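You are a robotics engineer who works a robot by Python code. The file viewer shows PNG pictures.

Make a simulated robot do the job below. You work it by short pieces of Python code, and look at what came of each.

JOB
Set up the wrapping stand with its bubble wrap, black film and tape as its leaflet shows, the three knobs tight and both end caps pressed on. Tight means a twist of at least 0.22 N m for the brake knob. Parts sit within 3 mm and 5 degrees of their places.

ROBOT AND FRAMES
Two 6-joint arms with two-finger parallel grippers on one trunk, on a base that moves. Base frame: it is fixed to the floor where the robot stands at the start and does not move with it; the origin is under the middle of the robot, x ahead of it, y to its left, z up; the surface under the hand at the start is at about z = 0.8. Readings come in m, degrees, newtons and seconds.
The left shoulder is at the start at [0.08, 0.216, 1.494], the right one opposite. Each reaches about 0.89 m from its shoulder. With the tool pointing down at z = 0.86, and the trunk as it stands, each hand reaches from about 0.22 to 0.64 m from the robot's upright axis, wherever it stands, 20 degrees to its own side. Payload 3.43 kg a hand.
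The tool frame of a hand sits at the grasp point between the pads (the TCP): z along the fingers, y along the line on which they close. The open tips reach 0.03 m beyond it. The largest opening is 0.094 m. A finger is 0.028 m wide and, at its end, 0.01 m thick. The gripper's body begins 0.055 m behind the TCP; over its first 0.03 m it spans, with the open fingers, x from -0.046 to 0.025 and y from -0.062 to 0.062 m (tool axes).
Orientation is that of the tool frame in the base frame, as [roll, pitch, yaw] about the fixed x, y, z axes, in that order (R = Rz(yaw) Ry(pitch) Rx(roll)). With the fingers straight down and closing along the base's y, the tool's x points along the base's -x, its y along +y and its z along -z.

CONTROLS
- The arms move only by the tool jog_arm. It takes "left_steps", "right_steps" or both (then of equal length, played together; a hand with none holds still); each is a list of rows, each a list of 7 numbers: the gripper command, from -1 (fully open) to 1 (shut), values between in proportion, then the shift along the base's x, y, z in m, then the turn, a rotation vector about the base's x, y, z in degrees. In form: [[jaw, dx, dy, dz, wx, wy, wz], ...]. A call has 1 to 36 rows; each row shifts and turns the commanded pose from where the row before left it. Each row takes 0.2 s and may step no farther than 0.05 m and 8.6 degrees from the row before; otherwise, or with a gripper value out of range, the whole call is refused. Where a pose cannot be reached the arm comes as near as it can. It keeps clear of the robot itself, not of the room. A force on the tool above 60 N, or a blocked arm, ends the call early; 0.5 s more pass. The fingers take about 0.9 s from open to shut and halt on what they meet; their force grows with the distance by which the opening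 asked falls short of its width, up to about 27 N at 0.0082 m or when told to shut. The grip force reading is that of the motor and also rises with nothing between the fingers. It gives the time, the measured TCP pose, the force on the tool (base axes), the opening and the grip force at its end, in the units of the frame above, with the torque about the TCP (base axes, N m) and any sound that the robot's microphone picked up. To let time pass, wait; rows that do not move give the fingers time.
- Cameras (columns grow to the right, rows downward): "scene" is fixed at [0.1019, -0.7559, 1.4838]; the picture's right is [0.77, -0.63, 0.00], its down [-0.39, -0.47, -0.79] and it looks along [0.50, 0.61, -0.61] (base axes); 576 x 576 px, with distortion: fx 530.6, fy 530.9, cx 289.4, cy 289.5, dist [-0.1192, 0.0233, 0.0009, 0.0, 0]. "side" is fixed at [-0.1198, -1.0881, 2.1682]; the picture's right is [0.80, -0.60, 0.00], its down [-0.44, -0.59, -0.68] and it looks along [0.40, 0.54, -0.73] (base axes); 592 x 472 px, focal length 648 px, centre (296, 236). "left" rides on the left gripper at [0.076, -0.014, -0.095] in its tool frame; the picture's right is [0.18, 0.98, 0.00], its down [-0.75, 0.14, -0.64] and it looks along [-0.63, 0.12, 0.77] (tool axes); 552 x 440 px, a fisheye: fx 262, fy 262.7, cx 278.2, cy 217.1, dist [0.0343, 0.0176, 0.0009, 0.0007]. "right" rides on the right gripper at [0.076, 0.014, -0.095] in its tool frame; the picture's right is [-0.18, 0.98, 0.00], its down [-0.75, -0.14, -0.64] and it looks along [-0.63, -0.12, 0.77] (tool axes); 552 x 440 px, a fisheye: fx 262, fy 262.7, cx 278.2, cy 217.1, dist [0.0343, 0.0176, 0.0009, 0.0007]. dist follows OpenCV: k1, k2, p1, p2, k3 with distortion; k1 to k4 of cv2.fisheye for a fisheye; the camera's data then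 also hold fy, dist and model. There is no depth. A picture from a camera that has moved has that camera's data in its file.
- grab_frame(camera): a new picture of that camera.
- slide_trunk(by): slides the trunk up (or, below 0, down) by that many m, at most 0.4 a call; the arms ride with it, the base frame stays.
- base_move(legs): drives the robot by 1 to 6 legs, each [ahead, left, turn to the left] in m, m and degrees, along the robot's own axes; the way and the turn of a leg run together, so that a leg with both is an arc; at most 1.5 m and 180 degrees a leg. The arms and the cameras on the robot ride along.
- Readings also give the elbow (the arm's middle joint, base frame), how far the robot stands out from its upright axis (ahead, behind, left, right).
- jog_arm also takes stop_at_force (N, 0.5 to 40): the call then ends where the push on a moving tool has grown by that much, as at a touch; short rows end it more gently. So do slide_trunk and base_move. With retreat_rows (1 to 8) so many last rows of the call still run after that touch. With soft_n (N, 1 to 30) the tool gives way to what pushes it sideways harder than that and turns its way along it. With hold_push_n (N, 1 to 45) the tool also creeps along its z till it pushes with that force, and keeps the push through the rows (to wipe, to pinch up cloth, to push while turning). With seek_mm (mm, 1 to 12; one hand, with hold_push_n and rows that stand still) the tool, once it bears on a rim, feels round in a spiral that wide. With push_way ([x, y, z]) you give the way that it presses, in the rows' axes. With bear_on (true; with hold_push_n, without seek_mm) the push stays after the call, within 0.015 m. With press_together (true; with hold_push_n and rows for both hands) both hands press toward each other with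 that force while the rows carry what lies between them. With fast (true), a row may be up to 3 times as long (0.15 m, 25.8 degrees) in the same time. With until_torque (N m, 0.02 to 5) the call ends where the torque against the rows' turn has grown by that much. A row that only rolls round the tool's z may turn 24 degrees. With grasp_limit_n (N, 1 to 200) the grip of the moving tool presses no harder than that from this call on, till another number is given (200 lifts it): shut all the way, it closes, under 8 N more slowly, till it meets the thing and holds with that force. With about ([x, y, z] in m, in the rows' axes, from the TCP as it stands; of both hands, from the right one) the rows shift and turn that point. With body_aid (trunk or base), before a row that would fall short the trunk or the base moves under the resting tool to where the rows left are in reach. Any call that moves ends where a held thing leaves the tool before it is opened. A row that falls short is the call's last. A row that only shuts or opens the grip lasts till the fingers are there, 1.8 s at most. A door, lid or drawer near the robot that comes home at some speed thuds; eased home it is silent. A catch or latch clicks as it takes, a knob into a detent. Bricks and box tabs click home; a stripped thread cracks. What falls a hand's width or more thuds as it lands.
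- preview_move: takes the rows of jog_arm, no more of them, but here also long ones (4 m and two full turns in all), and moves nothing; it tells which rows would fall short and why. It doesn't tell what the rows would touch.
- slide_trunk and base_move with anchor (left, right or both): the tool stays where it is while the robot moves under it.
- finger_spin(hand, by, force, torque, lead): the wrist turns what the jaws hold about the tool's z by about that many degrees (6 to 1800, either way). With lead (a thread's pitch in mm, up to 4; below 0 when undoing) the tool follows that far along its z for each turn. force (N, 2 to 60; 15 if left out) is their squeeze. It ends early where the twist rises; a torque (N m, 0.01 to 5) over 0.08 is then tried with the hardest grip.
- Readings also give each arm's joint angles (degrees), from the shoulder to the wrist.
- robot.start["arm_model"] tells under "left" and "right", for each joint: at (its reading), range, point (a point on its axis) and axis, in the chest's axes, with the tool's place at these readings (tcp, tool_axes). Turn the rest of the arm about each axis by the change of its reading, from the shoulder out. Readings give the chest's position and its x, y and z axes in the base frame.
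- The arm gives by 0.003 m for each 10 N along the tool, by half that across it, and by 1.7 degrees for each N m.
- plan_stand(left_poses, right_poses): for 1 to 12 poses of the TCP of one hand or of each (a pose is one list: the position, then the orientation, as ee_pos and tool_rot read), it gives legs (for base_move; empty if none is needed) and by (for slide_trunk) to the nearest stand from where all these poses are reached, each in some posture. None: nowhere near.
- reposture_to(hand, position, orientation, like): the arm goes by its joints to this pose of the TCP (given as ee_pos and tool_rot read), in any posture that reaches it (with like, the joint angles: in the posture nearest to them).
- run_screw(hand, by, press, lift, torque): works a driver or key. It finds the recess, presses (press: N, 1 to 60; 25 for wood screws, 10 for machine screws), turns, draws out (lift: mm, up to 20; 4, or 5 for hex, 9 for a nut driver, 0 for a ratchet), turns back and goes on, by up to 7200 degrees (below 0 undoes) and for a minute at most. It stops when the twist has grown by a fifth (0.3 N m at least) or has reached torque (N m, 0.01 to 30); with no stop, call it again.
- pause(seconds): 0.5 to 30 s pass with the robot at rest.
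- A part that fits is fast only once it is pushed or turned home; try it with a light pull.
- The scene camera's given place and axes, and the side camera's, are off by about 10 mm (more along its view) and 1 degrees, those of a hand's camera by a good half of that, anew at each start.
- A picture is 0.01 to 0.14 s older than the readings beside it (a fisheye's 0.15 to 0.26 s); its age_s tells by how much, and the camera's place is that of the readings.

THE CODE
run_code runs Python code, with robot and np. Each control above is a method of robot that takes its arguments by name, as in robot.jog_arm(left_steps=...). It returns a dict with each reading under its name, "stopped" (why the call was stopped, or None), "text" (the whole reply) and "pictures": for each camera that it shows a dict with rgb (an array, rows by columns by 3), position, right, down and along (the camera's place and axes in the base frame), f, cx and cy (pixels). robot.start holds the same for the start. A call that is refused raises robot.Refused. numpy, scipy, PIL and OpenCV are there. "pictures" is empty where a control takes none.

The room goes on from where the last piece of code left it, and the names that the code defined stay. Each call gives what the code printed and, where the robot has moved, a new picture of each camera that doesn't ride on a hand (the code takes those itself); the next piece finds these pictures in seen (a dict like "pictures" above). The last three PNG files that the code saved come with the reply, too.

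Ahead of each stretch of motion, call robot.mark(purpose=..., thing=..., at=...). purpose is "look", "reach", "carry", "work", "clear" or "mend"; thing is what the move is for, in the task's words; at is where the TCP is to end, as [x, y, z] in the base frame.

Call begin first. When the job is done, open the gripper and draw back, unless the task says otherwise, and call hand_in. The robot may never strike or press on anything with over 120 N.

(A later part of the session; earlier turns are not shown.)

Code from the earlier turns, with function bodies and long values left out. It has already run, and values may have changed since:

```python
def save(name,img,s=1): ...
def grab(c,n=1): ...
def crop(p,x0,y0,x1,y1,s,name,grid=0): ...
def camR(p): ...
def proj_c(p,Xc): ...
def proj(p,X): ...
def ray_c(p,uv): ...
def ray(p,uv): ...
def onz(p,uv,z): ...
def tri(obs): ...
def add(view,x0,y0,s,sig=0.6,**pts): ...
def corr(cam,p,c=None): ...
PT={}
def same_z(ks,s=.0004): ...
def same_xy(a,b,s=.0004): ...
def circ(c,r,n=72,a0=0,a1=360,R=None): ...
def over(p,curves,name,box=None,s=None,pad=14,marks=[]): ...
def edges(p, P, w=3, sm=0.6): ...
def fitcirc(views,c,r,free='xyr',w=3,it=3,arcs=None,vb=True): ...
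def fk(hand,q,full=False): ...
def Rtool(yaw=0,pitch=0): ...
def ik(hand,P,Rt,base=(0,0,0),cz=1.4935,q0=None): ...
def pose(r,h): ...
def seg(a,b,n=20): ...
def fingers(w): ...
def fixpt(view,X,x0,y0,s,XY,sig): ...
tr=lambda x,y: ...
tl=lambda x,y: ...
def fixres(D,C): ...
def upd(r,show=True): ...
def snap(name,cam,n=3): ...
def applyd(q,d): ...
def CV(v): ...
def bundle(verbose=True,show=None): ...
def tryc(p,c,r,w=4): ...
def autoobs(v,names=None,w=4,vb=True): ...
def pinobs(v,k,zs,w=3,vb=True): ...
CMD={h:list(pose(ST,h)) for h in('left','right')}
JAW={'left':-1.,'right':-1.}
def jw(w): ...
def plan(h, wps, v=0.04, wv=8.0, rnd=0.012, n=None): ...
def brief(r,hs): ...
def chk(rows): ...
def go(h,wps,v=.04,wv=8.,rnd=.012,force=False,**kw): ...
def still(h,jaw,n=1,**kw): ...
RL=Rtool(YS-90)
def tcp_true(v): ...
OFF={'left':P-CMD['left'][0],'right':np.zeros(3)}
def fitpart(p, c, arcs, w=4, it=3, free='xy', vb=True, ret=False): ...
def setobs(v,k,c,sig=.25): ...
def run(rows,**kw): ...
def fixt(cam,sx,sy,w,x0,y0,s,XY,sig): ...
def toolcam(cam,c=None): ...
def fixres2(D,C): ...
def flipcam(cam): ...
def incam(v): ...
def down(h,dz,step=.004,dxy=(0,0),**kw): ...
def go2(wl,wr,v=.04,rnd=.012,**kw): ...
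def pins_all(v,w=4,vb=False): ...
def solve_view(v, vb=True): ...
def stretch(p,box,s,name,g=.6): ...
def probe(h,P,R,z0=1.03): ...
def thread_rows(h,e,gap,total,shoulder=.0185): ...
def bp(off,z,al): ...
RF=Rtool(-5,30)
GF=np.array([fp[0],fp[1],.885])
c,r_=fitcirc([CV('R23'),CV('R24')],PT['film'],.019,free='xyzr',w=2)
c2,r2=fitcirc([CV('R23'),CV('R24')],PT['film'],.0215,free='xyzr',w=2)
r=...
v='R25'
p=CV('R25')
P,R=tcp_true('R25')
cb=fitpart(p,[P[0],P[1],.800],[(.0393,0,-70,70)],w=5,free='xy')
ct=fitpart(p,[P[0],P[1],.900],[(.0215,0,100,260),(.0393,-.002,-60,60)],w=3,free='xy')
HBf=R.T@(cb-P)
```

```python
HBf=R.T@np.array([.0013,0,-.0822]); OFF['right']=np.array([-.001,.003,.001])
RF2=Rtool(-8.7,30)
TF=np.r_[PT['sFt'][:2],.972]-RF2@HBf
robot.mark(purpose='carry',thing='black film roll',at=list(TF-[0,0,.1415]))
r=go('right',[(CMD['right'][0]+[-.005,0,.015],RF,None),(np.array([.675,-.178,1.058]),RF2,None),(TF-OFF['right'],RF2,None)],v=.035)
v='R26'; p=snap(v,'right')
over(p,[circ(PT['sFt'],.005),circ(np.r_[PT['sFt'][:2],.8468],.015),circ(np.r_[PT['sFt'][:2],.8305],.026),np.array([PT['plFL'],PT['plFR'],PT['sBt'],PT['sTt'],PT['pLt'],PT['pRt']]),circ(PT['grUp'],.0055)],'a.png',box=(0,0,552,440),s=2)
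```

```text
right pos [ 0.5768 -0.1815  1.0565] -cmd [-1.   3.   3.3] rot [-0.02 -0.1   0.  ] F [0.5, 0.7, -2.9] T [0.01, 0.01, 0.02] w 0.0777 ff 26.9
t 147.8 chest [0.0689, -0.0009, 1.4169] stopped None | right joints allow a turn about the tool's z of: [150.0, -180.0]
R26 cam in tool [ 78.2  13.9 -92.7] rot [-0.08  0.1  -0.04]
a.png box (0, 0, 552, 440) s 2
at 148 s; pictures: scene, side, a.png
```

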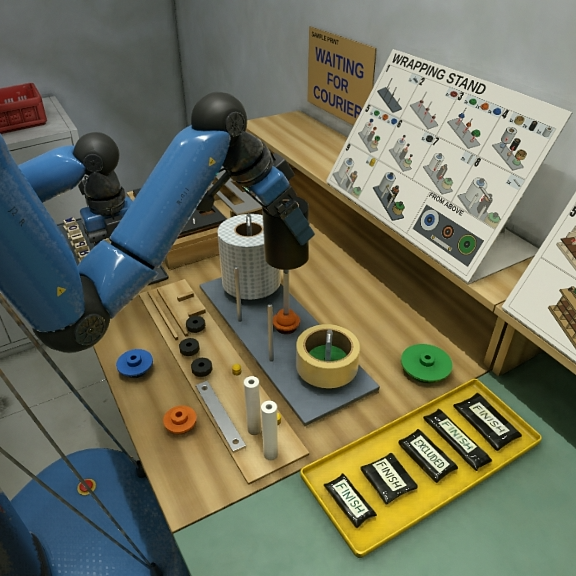

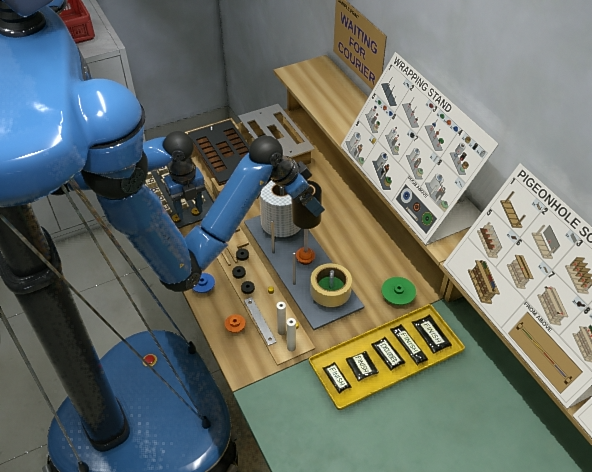

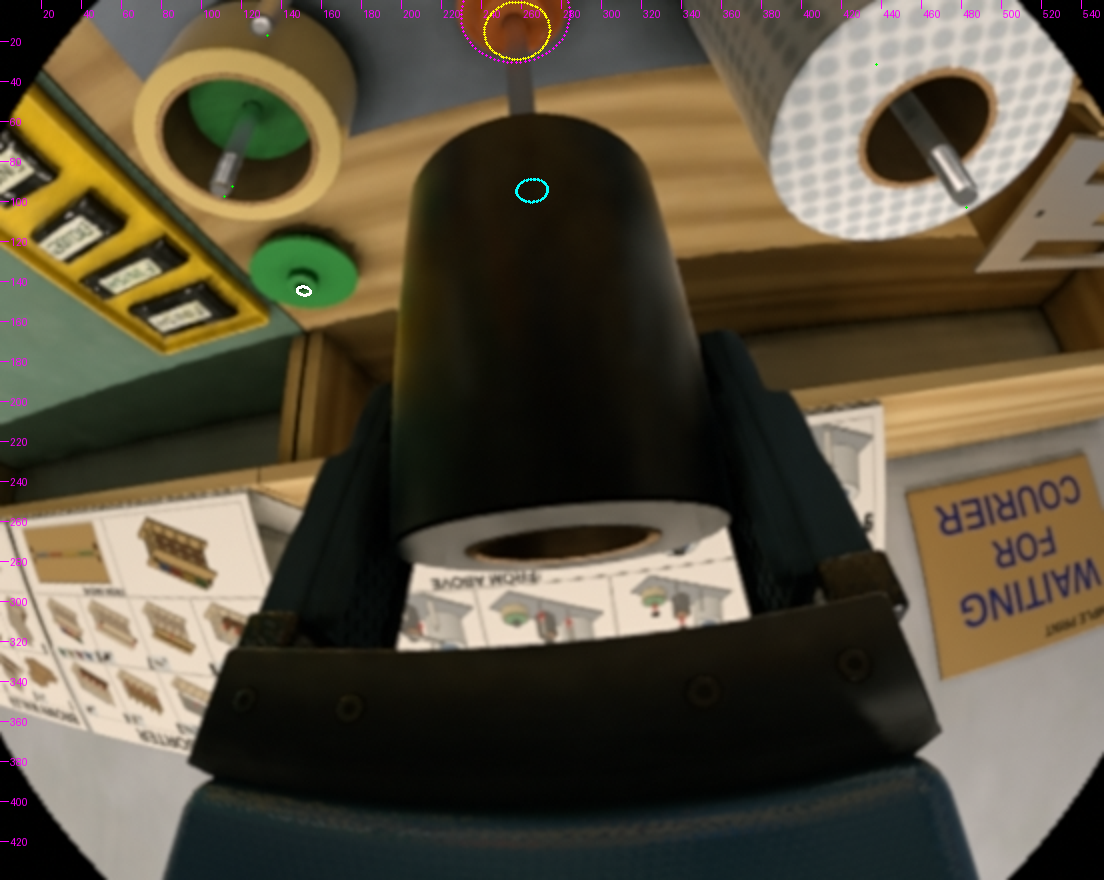

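```python
add(v,0,0,2,sig=1.,pRt=(263,26),sBt=(963,195),sTt=(221,186))
autoobs(v,['grUp'],w=5); solve_view(v)
pinobs(v,'sFt',[.87,.885,.9]); pinobs(v,'sBt',[.96,.97,.98]); pinobs(v,'sTt',[.87,.89,.9]); autoobs(v,['grUp'],w=3)
P,R=solve_view(v); p=CV(v)
b0=P+R@HBf
cb=fitpart(p,b0,[(.0383,0,-70,70)],w=5,free='xy'); print(b0,np.round((cb-PT['sFt'])*1e3,1))
s=snap('S8','scene')
cs=fitpart(s,b0,[(.0385,0,-70,70)],w=3,free='xy'); print(np.round((cs-PT['sFt'])*1e3,1))
over(s,[circ(b0,.0385),circ(b0+[0,0,.1],.0385),seg(PT['sFb'],PT['sFt'])],'b.png',box=(250,170,330,340),s=6)
over(p,[circ(cb,.0383),circ(np.r_[PT['sFt'][:2],.8468],.015),np.array([PT['plFL'],PT['plFR'],PT['sBt'],PT['sTt'],PT['pLt'],PT['pRt']]),circ(PT['grUp'],.0055)],'a.png',box=(80,0,520,170),s=3)
```

```text
R26 grUp[-5.3  2. ]
R26 n 4 0 rms 0.71 sd [0.57 0.5  0.67] tcp [ 0.5778 -0.1822  1.0568] off [-0.   2.3  3.6] rot [ 0.07 -0.11  0.11]
R26 sFt 0.7(d9.2) 0.3(d9.8) 0.3(d9.7)
R26 sBt - - 1.5(d9.5)
R26 sTt -0.4(d10.0) 0.3(d9.7) 0.1(d9.6)
R26 grUp[-0.  -0.1]
R26 n 4 7 rms 0.79 sd [0.42 0.35 0.63] tcp [ 0.5782 -0.1827  1.0564] off [0.4 1.8 3.2] rot [ 0.08 -0.11  0.06]
c [ 0.581  -0.1831  0.9742] med 0.31 n 33
[ 0.5796 -0.1832  0.9742] [ 3.  -1.1 13.7]
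c [ 0.5787 -0.1818  0.9742] med 0.22 n 35
[ 0.7  0.2 13.7]
b.png box (250, 170, 330, 340) s 6
a.png box (80, 0, 520, 170) s 3
at 148 s; pictures: b.png, a.png
```

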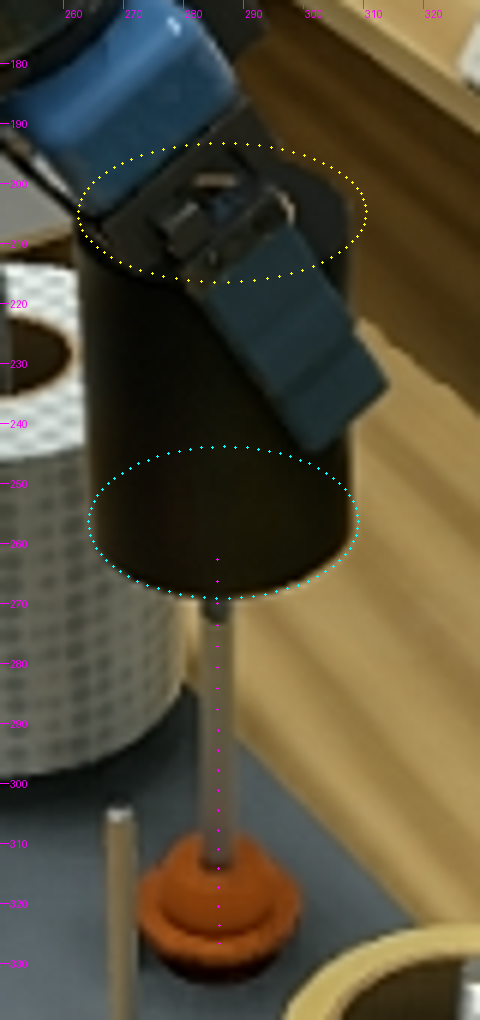

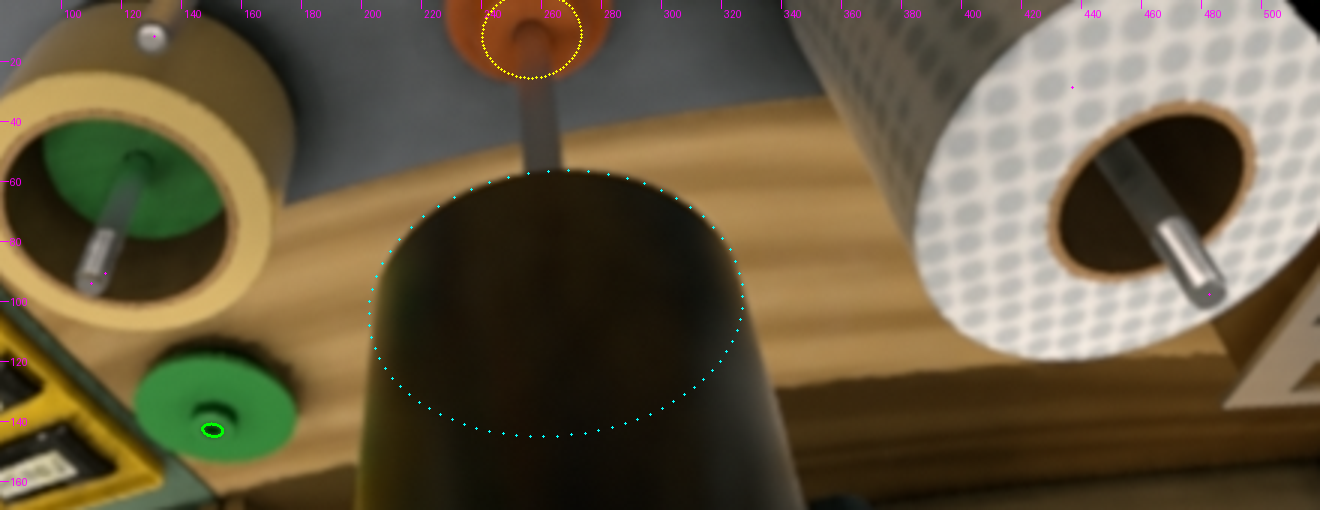

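```python
r=go('right',[(CMD['right'][0]+[-.0015,.0007,-.115],None,None)],v=.022)
if not r['stopped']:
    r=down('right',.033,step=.0035,stop_at_force=6)
v='R27'; p=snap(v,'right'); save('a.png',p['rgb'],2)
s=snap('S9','scene'); crop(s,210,190,370,400,5,'c.png',20)
```

```text
right pos [ 0.5746 -0.1807  0.9389] -cmd [-1.7  3.1  0.7] rot [-0.02 -0.1   0.  ] F [-0.3, -0.3, -3.2] T [-0.01, 0.02, -0.02] w 0.0777 ff 27.3
t 149.8 chest [0.069, -0.0008, 1.4168] stopped None | right joints allow a turn about the tool's z of: [150.0, -190.0]
right pos [ 0.5757 -0.181   0.9139] -cmd [-0.6  2.8  3.2] rot [-0.09  0.01  0.05] F [0.6, -0.6, -3.1] T [0.01, 0.01, -0.02] w 0.0777 ff 26.4
t 152.3 chest [0.069, -0.0008, 1.4168] stopped stopped in row 10 (right hand): the force on the tool changed by as much as was asked; the commanded pose now lies on the row's line, as far along as the tool got | right joints allow a turn about the tool's z of: [150.0, -190.0] / stopped in row 10 (right hand): the force on the tool changed by as much as was asked; the commanded pose now lies on the row's line, as far along as the tool got
R27 cam in tool [ 76.5  14.  -94.5] rot [-0.16  0.    0.04]
at 152 s; pictures: scene, side, a.png, c.png
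```

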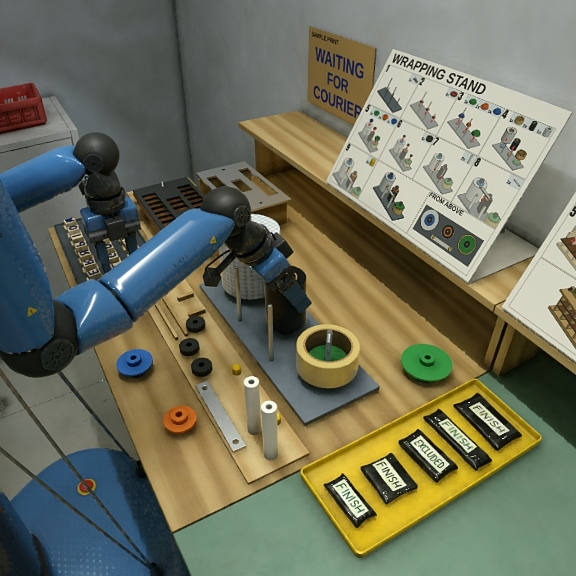

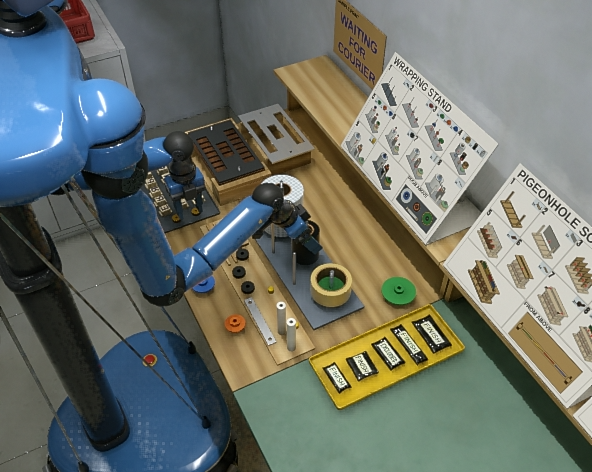

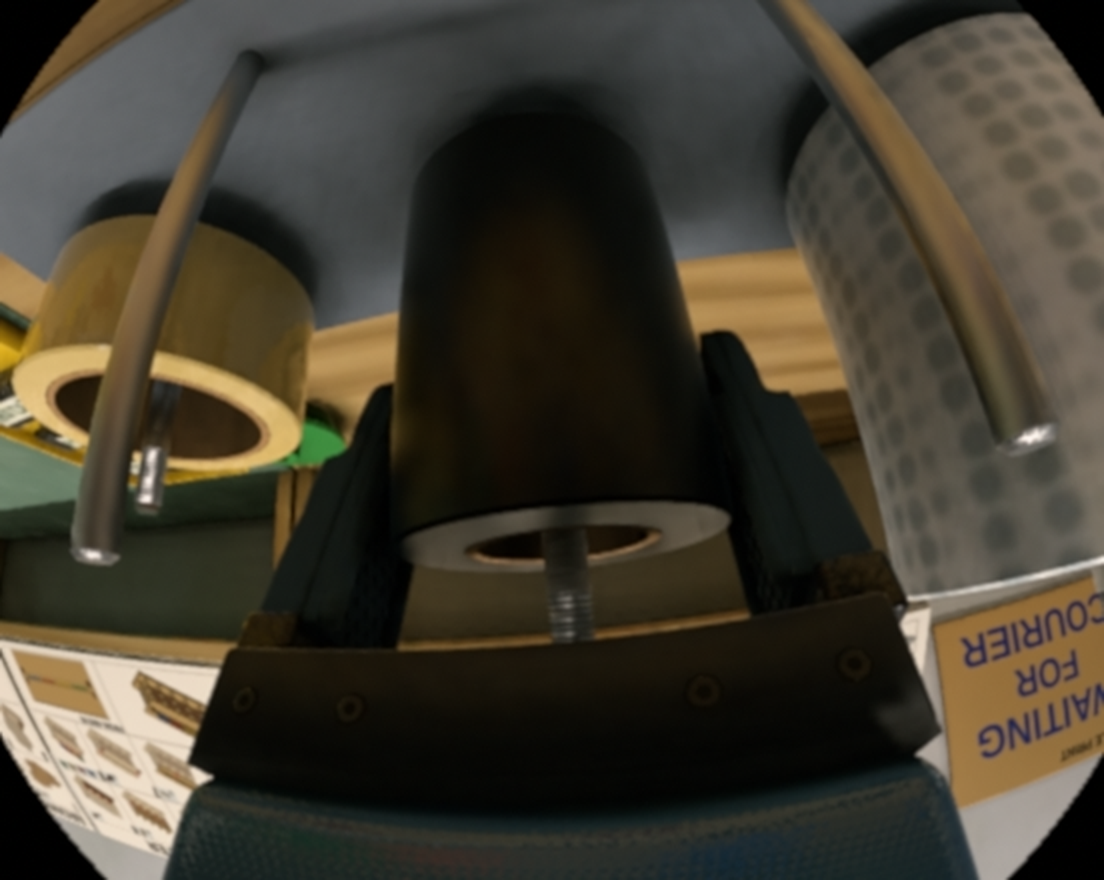

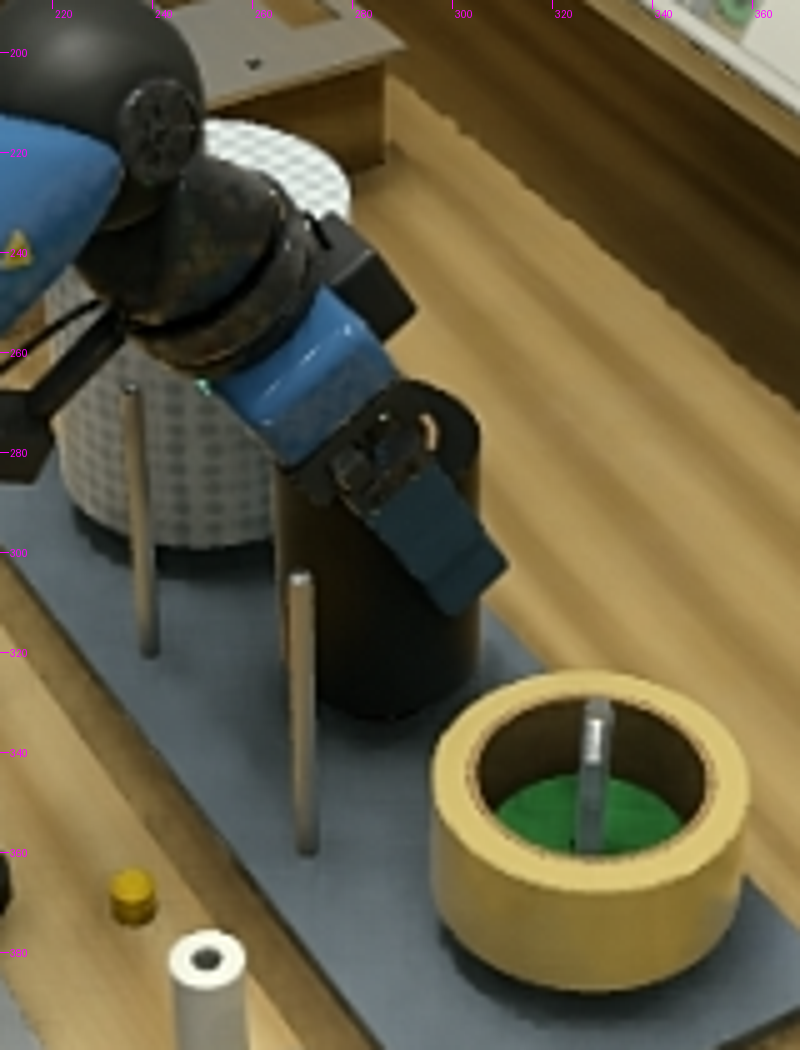

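```python
robot.mark(purpose='clear',thing='black film roll',at=[.576,-.181,1.0])
r=run({'right':[[JAW['right'],0,0,-.001,0,0,0],[-1,0,0,0,0,0,0]]})
RG=Rtool(-8.7,10); zt=RG[:,2]; xt=RG[:,0]
g=PT['grUp']
def hubgrip(c,R,ztop=.820,clear=.0012,shift=.003):
    # TCP so that the finger's low corner is `clear` over the flange and the hub lies `shift` towards that corner
    tip=np.r_[c[:2],0]; s=R[2,0]; hx=np.r_[R[:2,0],0]/np.linalg.norm(R[:2,0])
    if abs(s)>.02: tip=tip+hx*shift*np.sign(s)
    tip[2]=ztop+clear+.014*abs(s)
    return tip-.03*R[:,2]
GG=hubgrip(g,RG); GB=hubgrip(PT['blueUp'],RL); print(GG,GB)
OFF['left']=np.array([-.0015,.003,.003])
R0=CMD['right'][0].copy()
wr=[(R0+[0,0,.095],RF2,None),(GG-.11*zt+[-.01,.015,0],RG,jw(.042)),(GG-.04*zt-OFF['right'],RG,jw(.042))]
wl=[(GB+[0,0,.04]-OFF['left'],RL,jw(.042))]
robot.mark(purpose='reach',thing='green and blue upper cones',at=list(GG))
r=go2(wl,wr,v=.035)
```

```text
right pos [ 0.5746 -0.1824  0.9111] -cmd [-1.7  1.4  1.4] rot [-0.09  0.01  0.05] F [-0.8, -0.2, 0.4] T [0.02, 0.04, 0.0] w 0.0938 ff 0.0
t 153.1 chest [0.0687, -0.0008, 1.4168] stopped None | right joints allow a turn about the tool's z of: [150.0, -190.0]
[ 0.7048 -0.4153  0.8532] [ 0.3071 -0.0908  0.8512]
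left pos [ 0.3062 -0.0898  0.8914] -cmd [-2.4  4.   3.2] rot [0.23 0.17 0.1 ] F [-0.8, 0.1, 0.4] T [-0.02, 0.0, 0.0] w 0.0428 ff 0.0
right pos [ 0.6953 -0.4155  0.8935] -cmd [-2.2  0.6  4.1] rot [ 0.05 -0.31  0.22] F [0.7, 0.2, 0.6] T [0.0, 0.0, -0.01] w 0.0414 ff 0.0
t 156.4 chest [0.0687, -0.0009, 1.4169] stopped None | left joints allow a turn about the tool's z of: [130.0, -200.0] / right joints allow a turn about the tool's z of: [180.0, -160.0]
at 156 s; pictures: scene, side
```

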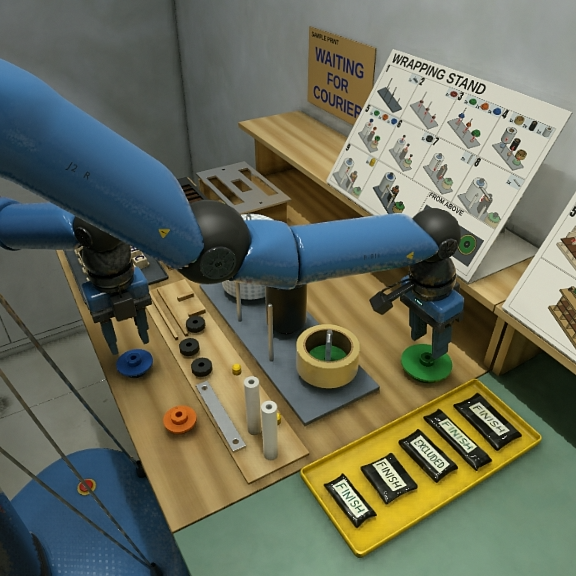

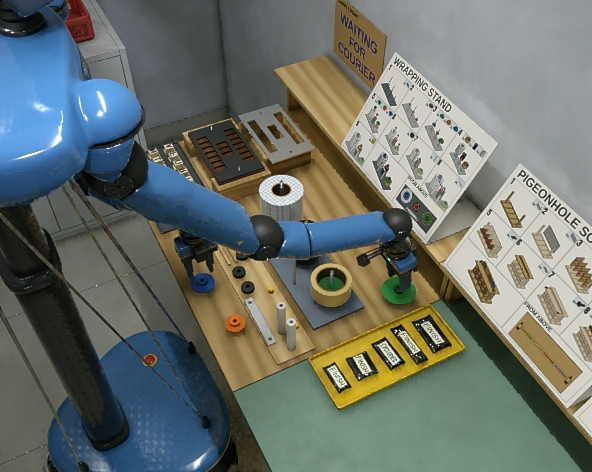

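```python
pr=snap('R28','right'); pl=snap('L36','left')
g=PT['grUp']; b=PT['blueUp']
over(pr,[circ(g,.0055),circ(g,.011),circ(g-[0,0,.01],.0448),circ(g-[0,0,.01],.011)],'a.png',box=(0,0,552,440),s=2)
autoobs('L36',['kA','kB','kC','blueUp','orUp','barL','barR','slvL'],w=6); solve_view('L36'); pl=CV('L36')
over(pl,[circ(b,.0055),circ(b,.011),circ(b-[0,0,.01],.032),circ(b-[0,0,.01],.011)],'b.png',box=(0,0,552,440),s=2)
```

```text
R28 cam in tool [ 76.   14.8 -94.2] rot [0.13 0.12 0.  ]
L36 cam in tool [ 76.8 -14.9 -94.7] rot [ 0.   -0.08  0.07]
a.png box (0, 0, 552, 440) s 2
numpy/_core/fromnumeric.py:3860: RuntimeWarning: Mean of empty slice.
  return _methods._mean(a, axis=axis, dtype=dtype,
numpy/_core/_methods.py:144: RuntimeWarning: invalid value encountered in scalar divide
  ret = ret.dtype.type(ret / rcount)
L36 kA[0.6 0.4] kB[0.7 0.4] blueUp[0.6 0.5]
L36 n 3 0 rms 0.22 sd [0.32 0.33 0.36] tcp [ 0.3066 -0.0894  0.8904] off [-2.   4.4  2.2] rot [0.14 0.21 0.03]
b.png box (0, 0, 552, 440) s 2
at 156 s; pictures: a.png, b.png
```

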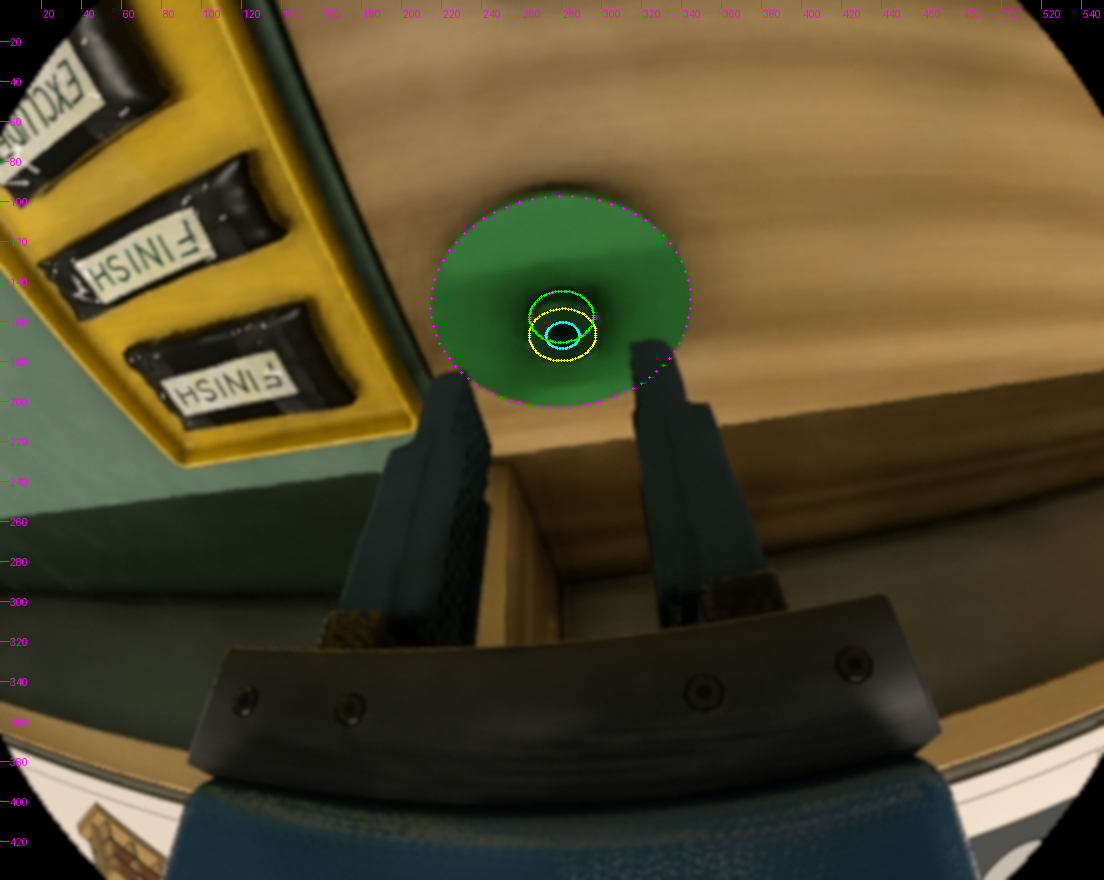

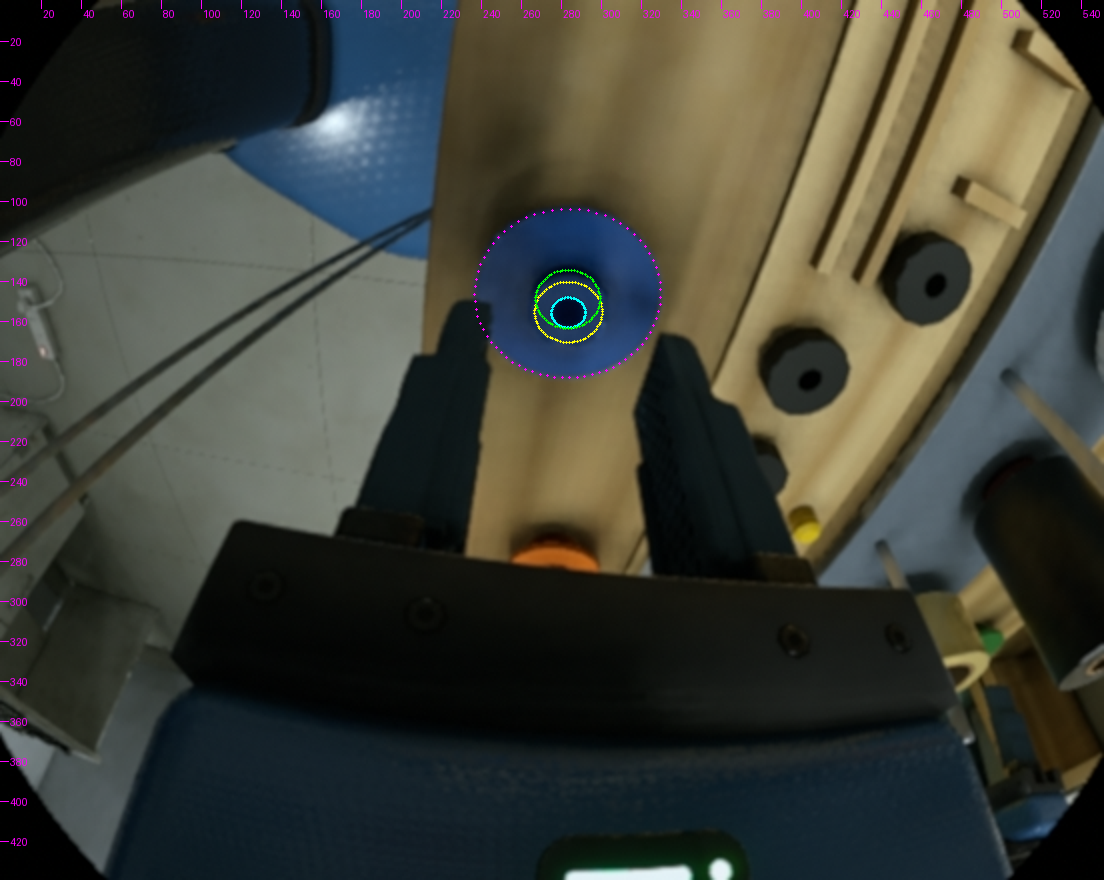

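```python
cg=fitpart(pr,g,[(.0448,-.01,100,260),(.0448,-.013,-60,60),(.0055,0,0,360)],w=3,free='xyz')
cb=fitpart(pl,b,[(.032,-.01,130,230),(.032,-.013,-60,60),(.0055,0,0,360)],w=3,free='xyz')
Pr,Rr=tcp_true('R28'); Pl,Rl=tcp_true('L36'); print(Pr,Pl)
dr=hubgrip(cg,RG,ztop=cg[2]-.01)-Pr; dl=hubgrip(cb,RL,ztop=cb[2]-.01)-Pl; print(dr,dl)
over(pr,[circ(cg,.0055),circ(cg,.011),circ(cg-[0,0,.01],.0448),circ(cg-[0,0,.01],.011)],'a.png',s=8)
over(pl,[circ(cb,.0055),circ(cb,.011),circ(cb-[0,0,.01],.032),circ(cb-[0,0,.01],.011)],'b.png',s=8)
```

```text
c [ 0.7083 -0.4159  0.8285] med 0.20 n 152
c [ 0.3071 -0.0916  0.8287] med 0.20 n 145
[ 0.6951 -0.4163  0.8937] [ 0.3066 -0.0894  0.8904]
[ 0.011   0.0008 -0.0421] [ 0.0005 -0.0022 -0.0405]
a.png box (201, 84, 358, 217) s 8
b.png box (223, 90, 343, 202) s 8
at 156 s; pictures: a.png, b.png
```

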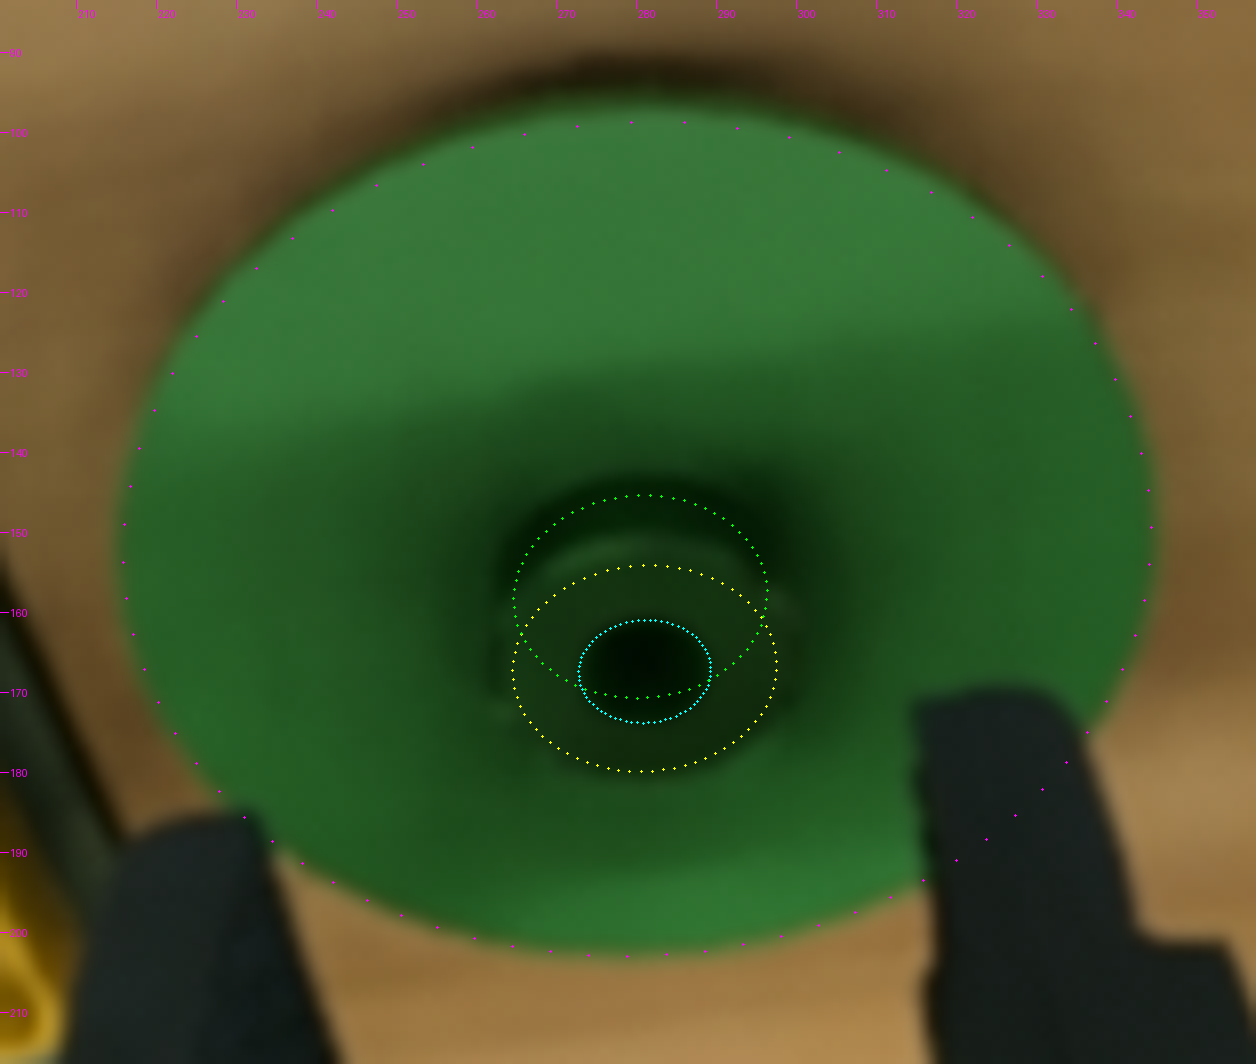

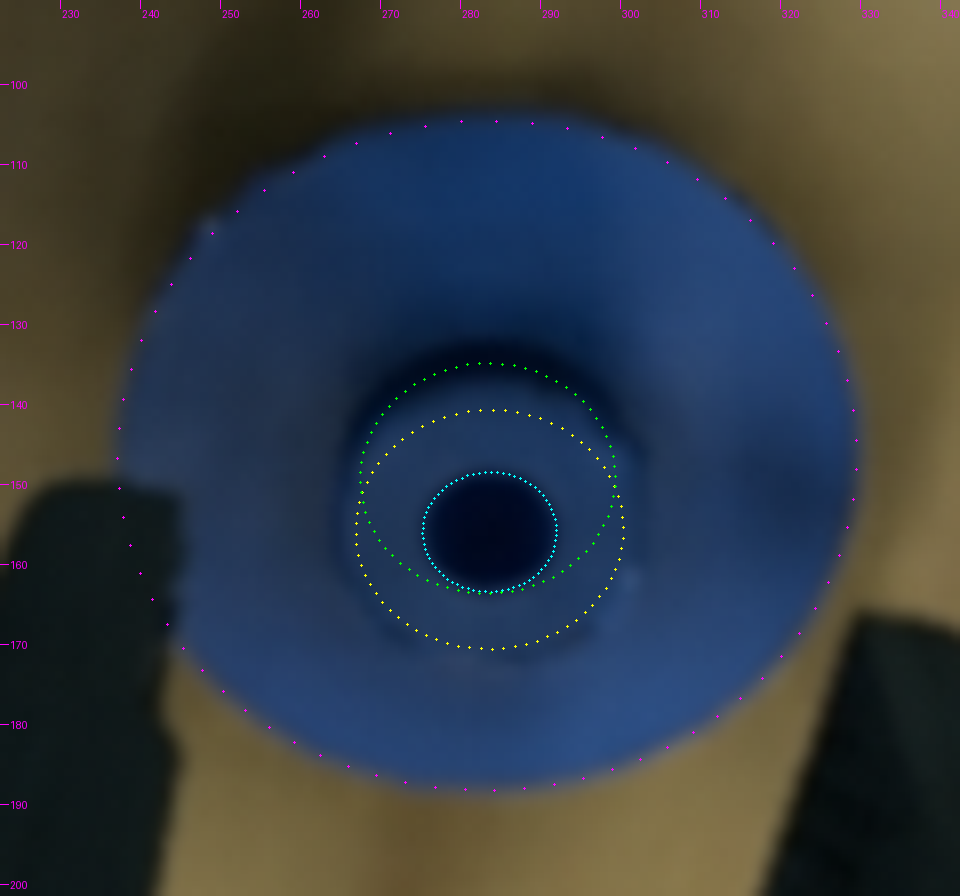

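```python
dr=hubgrip(np.array([.7075,-.4158,0]),RG,ztop=.8197)-Pr; dl=hubgrip(np.array([.3071,-.0912,0]),RL,ztop=.8197)-Pl; print(dr,dl)
n=9; wts=np.array([1,1,1,1,1,1,1,.7,.5]); wts/=wts.sum()
rows={h:np.c_[np.linspace(JAW[h],jw(.036),n),np.outer(wts,d),np.zeros((n,3))] for h,d in(('left',dl),('right',dr))}
print(chk(rows))
r=run(rows,stop_at_force=3)
pr=snap('R29','right'); pl=snap('L37','left')
s=snap('S10','scene'); a=crop(s,390,310,470,395,7,'a.png',10); b_=crop(s,100,310,180,395,7,'b.png',10)
```

```text
[ 0.0102  0.0008 -0.0408] [ 0.0005 -0.0018 -0.0395]
every row is in reach
left pos [ 0.307  -0.0904  0.8514] -cmd [-2.1  5.2  2.7] rot [-0.01 -0.1   0.2 ] F [-0.7, 1.1, 0.3] T [-0.03, -0.02, 0.0] w 0.036 ff 0.0
right pos [ 0.7065 -0.4132  0.852 ] -cmd [-1.2  2.   3.4] rot [-0.   0.   0.2] F [0.5, 0.1, 0.5] T [-0.03, 0.0, 0.02] w 0.0357 ff 0.0
t 158.9 chest [0.0687, -0.0009, 1.4169] stopped None | left joints allow a turn about the tool's z of: [130.0, -200.0] / right joints allow a turn about the tool's z of: [180.0, -160.0]
R29 cam in tool [ 77.3  13.  -94.9] rot [-0.12 -0.02  0.07]
L37 cam in tool [ 75.  -14.1 -95.2] rot [0.07 0.02 0.1 ]
at 159 s; pictures: scene, side, a.png, b.png
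```

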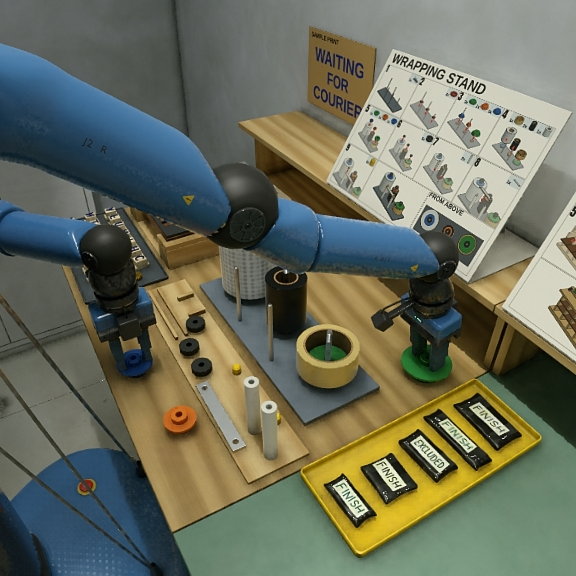

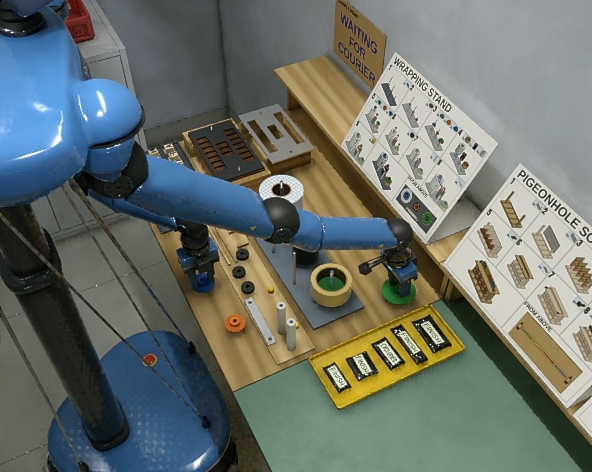

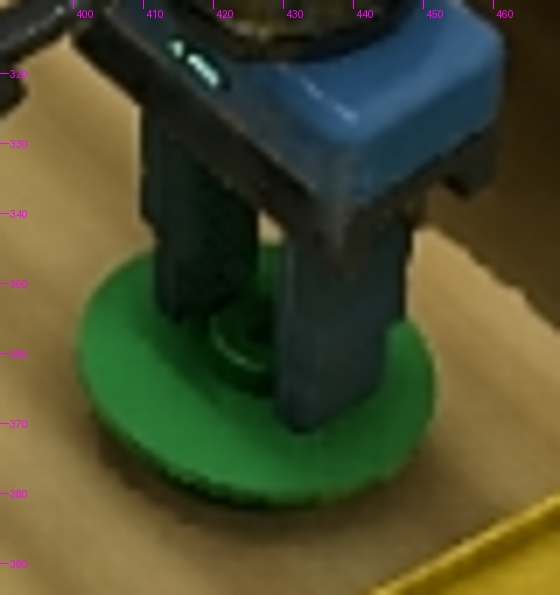

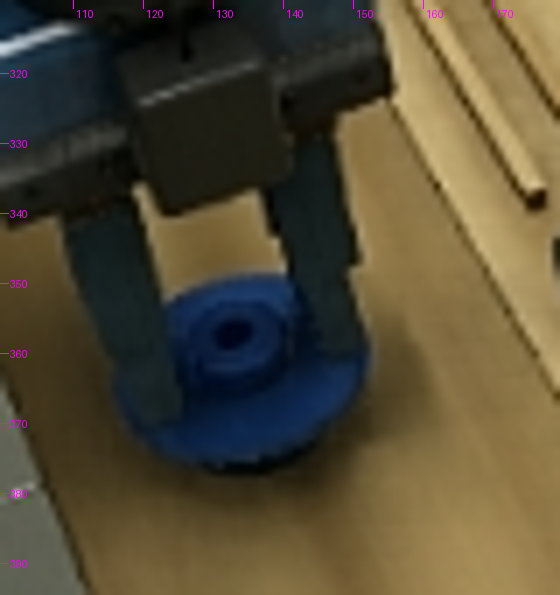

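```python
r=run({'left':[[1,0,0,0,0,0,0]],'right':[[1,0,0,0,0,0,0]]},grasp_limit_n=22)
pr=snap('R30','right'); pl=snap('L38','left')
crop(pr,170,90,390,290,5,'a.png',20); crop(pl,170,90,390,290,5,'b.png',20)
```

```text
left pos [ 0.3066 -0.0899  0.8513] -cmd [-2.5  5.7  2.6] rot [-0.   0.   0.2] F [0.2, -0.2, 0.1] T [0.04, 0.06, -0.01] w 0.0248 ff 21.2
right pos [ 0.7059 -0.4132  0.8526] -cmd [-1.8  2.   4. ] rot [ 0.1  -0.01  0.22] F [-0.9, 0.4, 0.8] T [0.05, -0.01, 0.0] w 0.0254 ff 21.1
t 160.8 chest [0.0687, -0.0008, 1.4168] stopped None | left joints allow a turn about the tool's z of: [130.0, -200.0] / right joints allow a turn about the tool's z of: [180.0, -160.0]
R30 cam in tool [ 76.4  13.4 -94.6] rot [0.01 0.03 0.07]
L38 cam in tool [ 75.  -14.1 -95.2] rot [0.07 0.02 0.09]
at 161 s; pictures: scene, side, a.png, b.png
```

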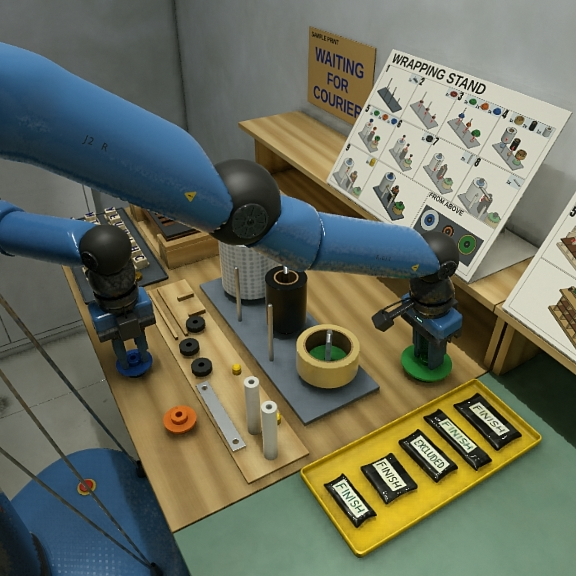

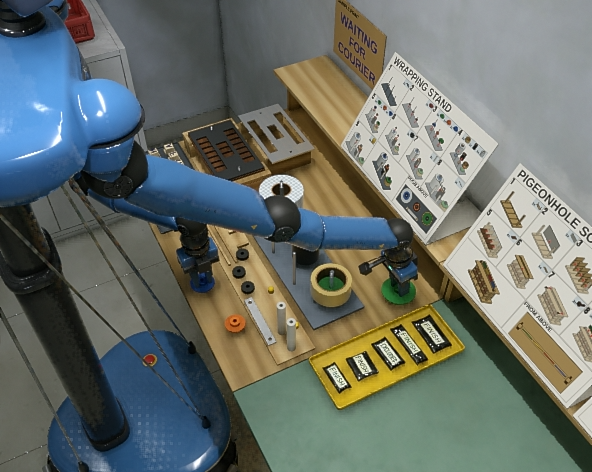

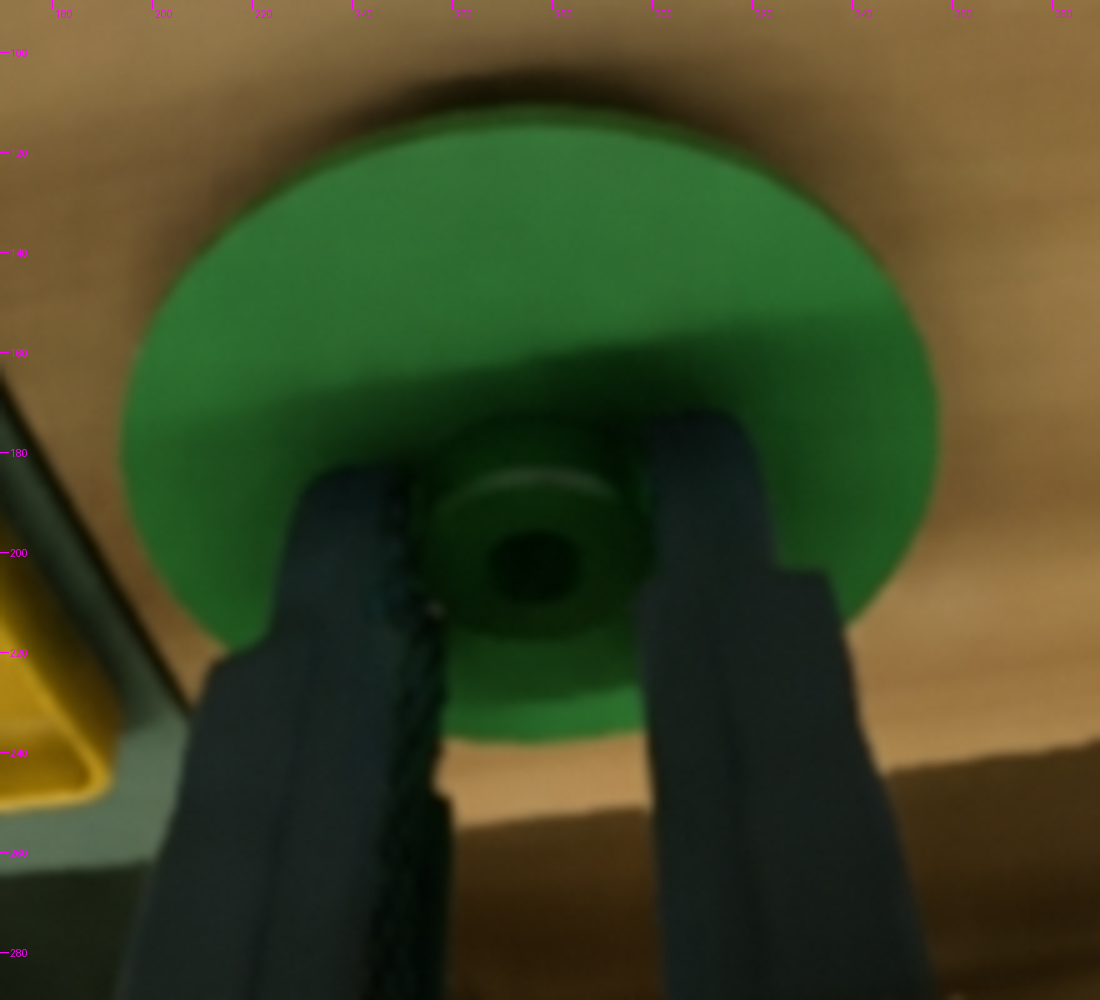

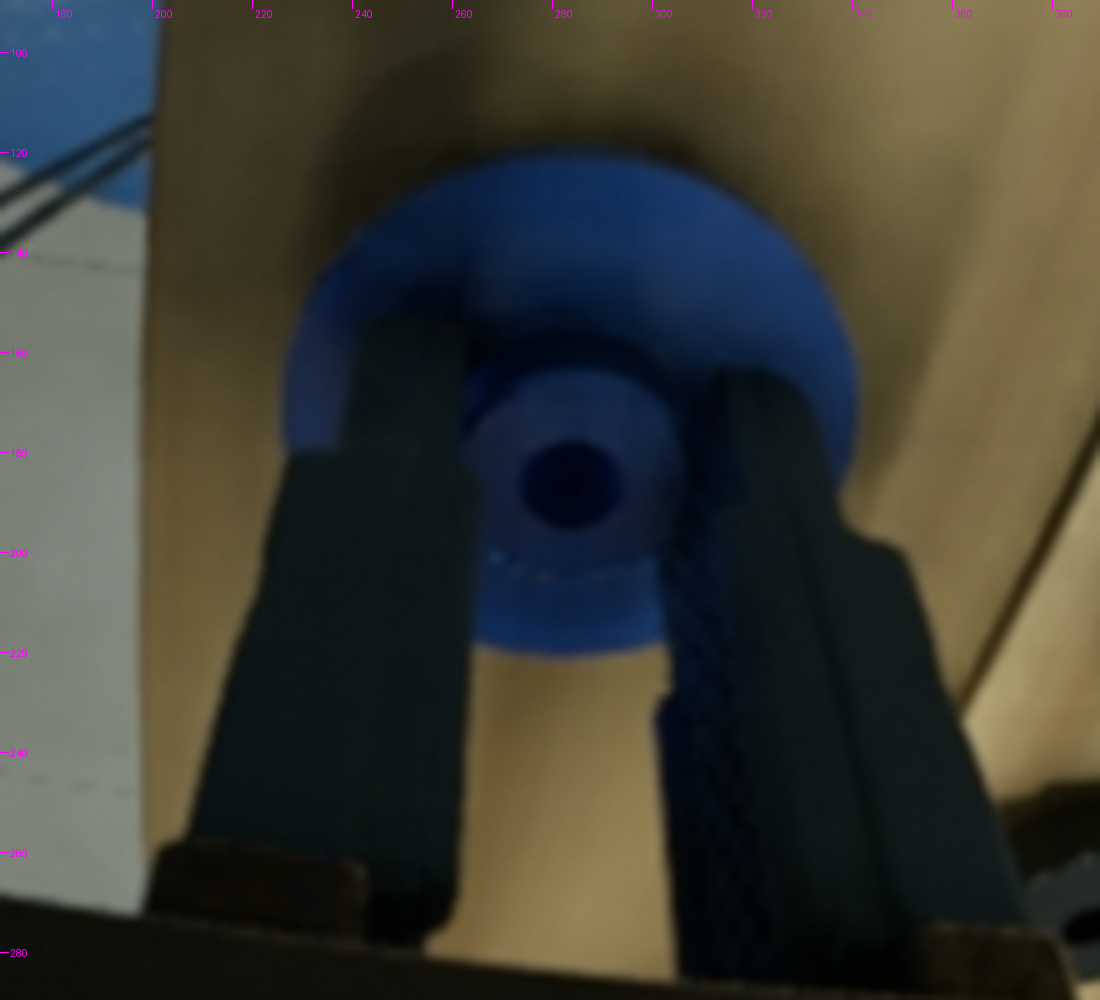

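```python
Pr,Rr=tcp_true('R30'); Pl,Rl=tcp_true('L38')
cg=fitpart(pr,[.7075,-.414,.83],[(.0448,-.01,70,115),(.0448,-.01,-115,-70),(.0448,-.01,168,192),(.0448,-.01,-50,50),(.0055,0,0,360)],w=3,free='xyz')
cb=fitpart(pl,[.307,-.091,.83],[(.032,-.01,165,195),(.032,-.01,70,95),(.032,-.01,-95,-70),(.032,-.0135,-50,50),(.0055,0,0,360)],w=3,free='xyz')
print(cg-Pr,cb-Pl,Pr,Pl)
HG=Rr.T@(cg-Pr); HBu=Rl.T@(cb-Pl); print(HG,HBu)
over(pr,[circ(cg,.0055),circ(cg,.013),circ(cg-[0,0,.01],.0448),circ(cg-[0,0,.0135],.0448)],'a.png',s=6)
over(pl,[circ(cb,.0055),circ(cb,.013),circ(cb-[0,0,.01],.032),circ(cb-[0,0,.0135],.032)],'b.png',s=6)
```

```text
c [ 0.706  -0.4149  0.8315] med 0.22 n 140
c [ 0.3079 -0.0913  0.8286] med 0.20 n 138
[ 0.0008  0.0003 -0.0217] [-0.0001 -0.0005 -0.0221] [ 0.7052 -0.4152  0.8532] [ 0.308  -0.0908  0.8506]
[0.003  0.0004 0.0215] [-0.0005 -0.      0.0221]
a.png box (179, 97, 371, 252) s 6
b.png box (212, 106, 354, 234) s 6
at 161 s; pictures: a.png, b.png
```

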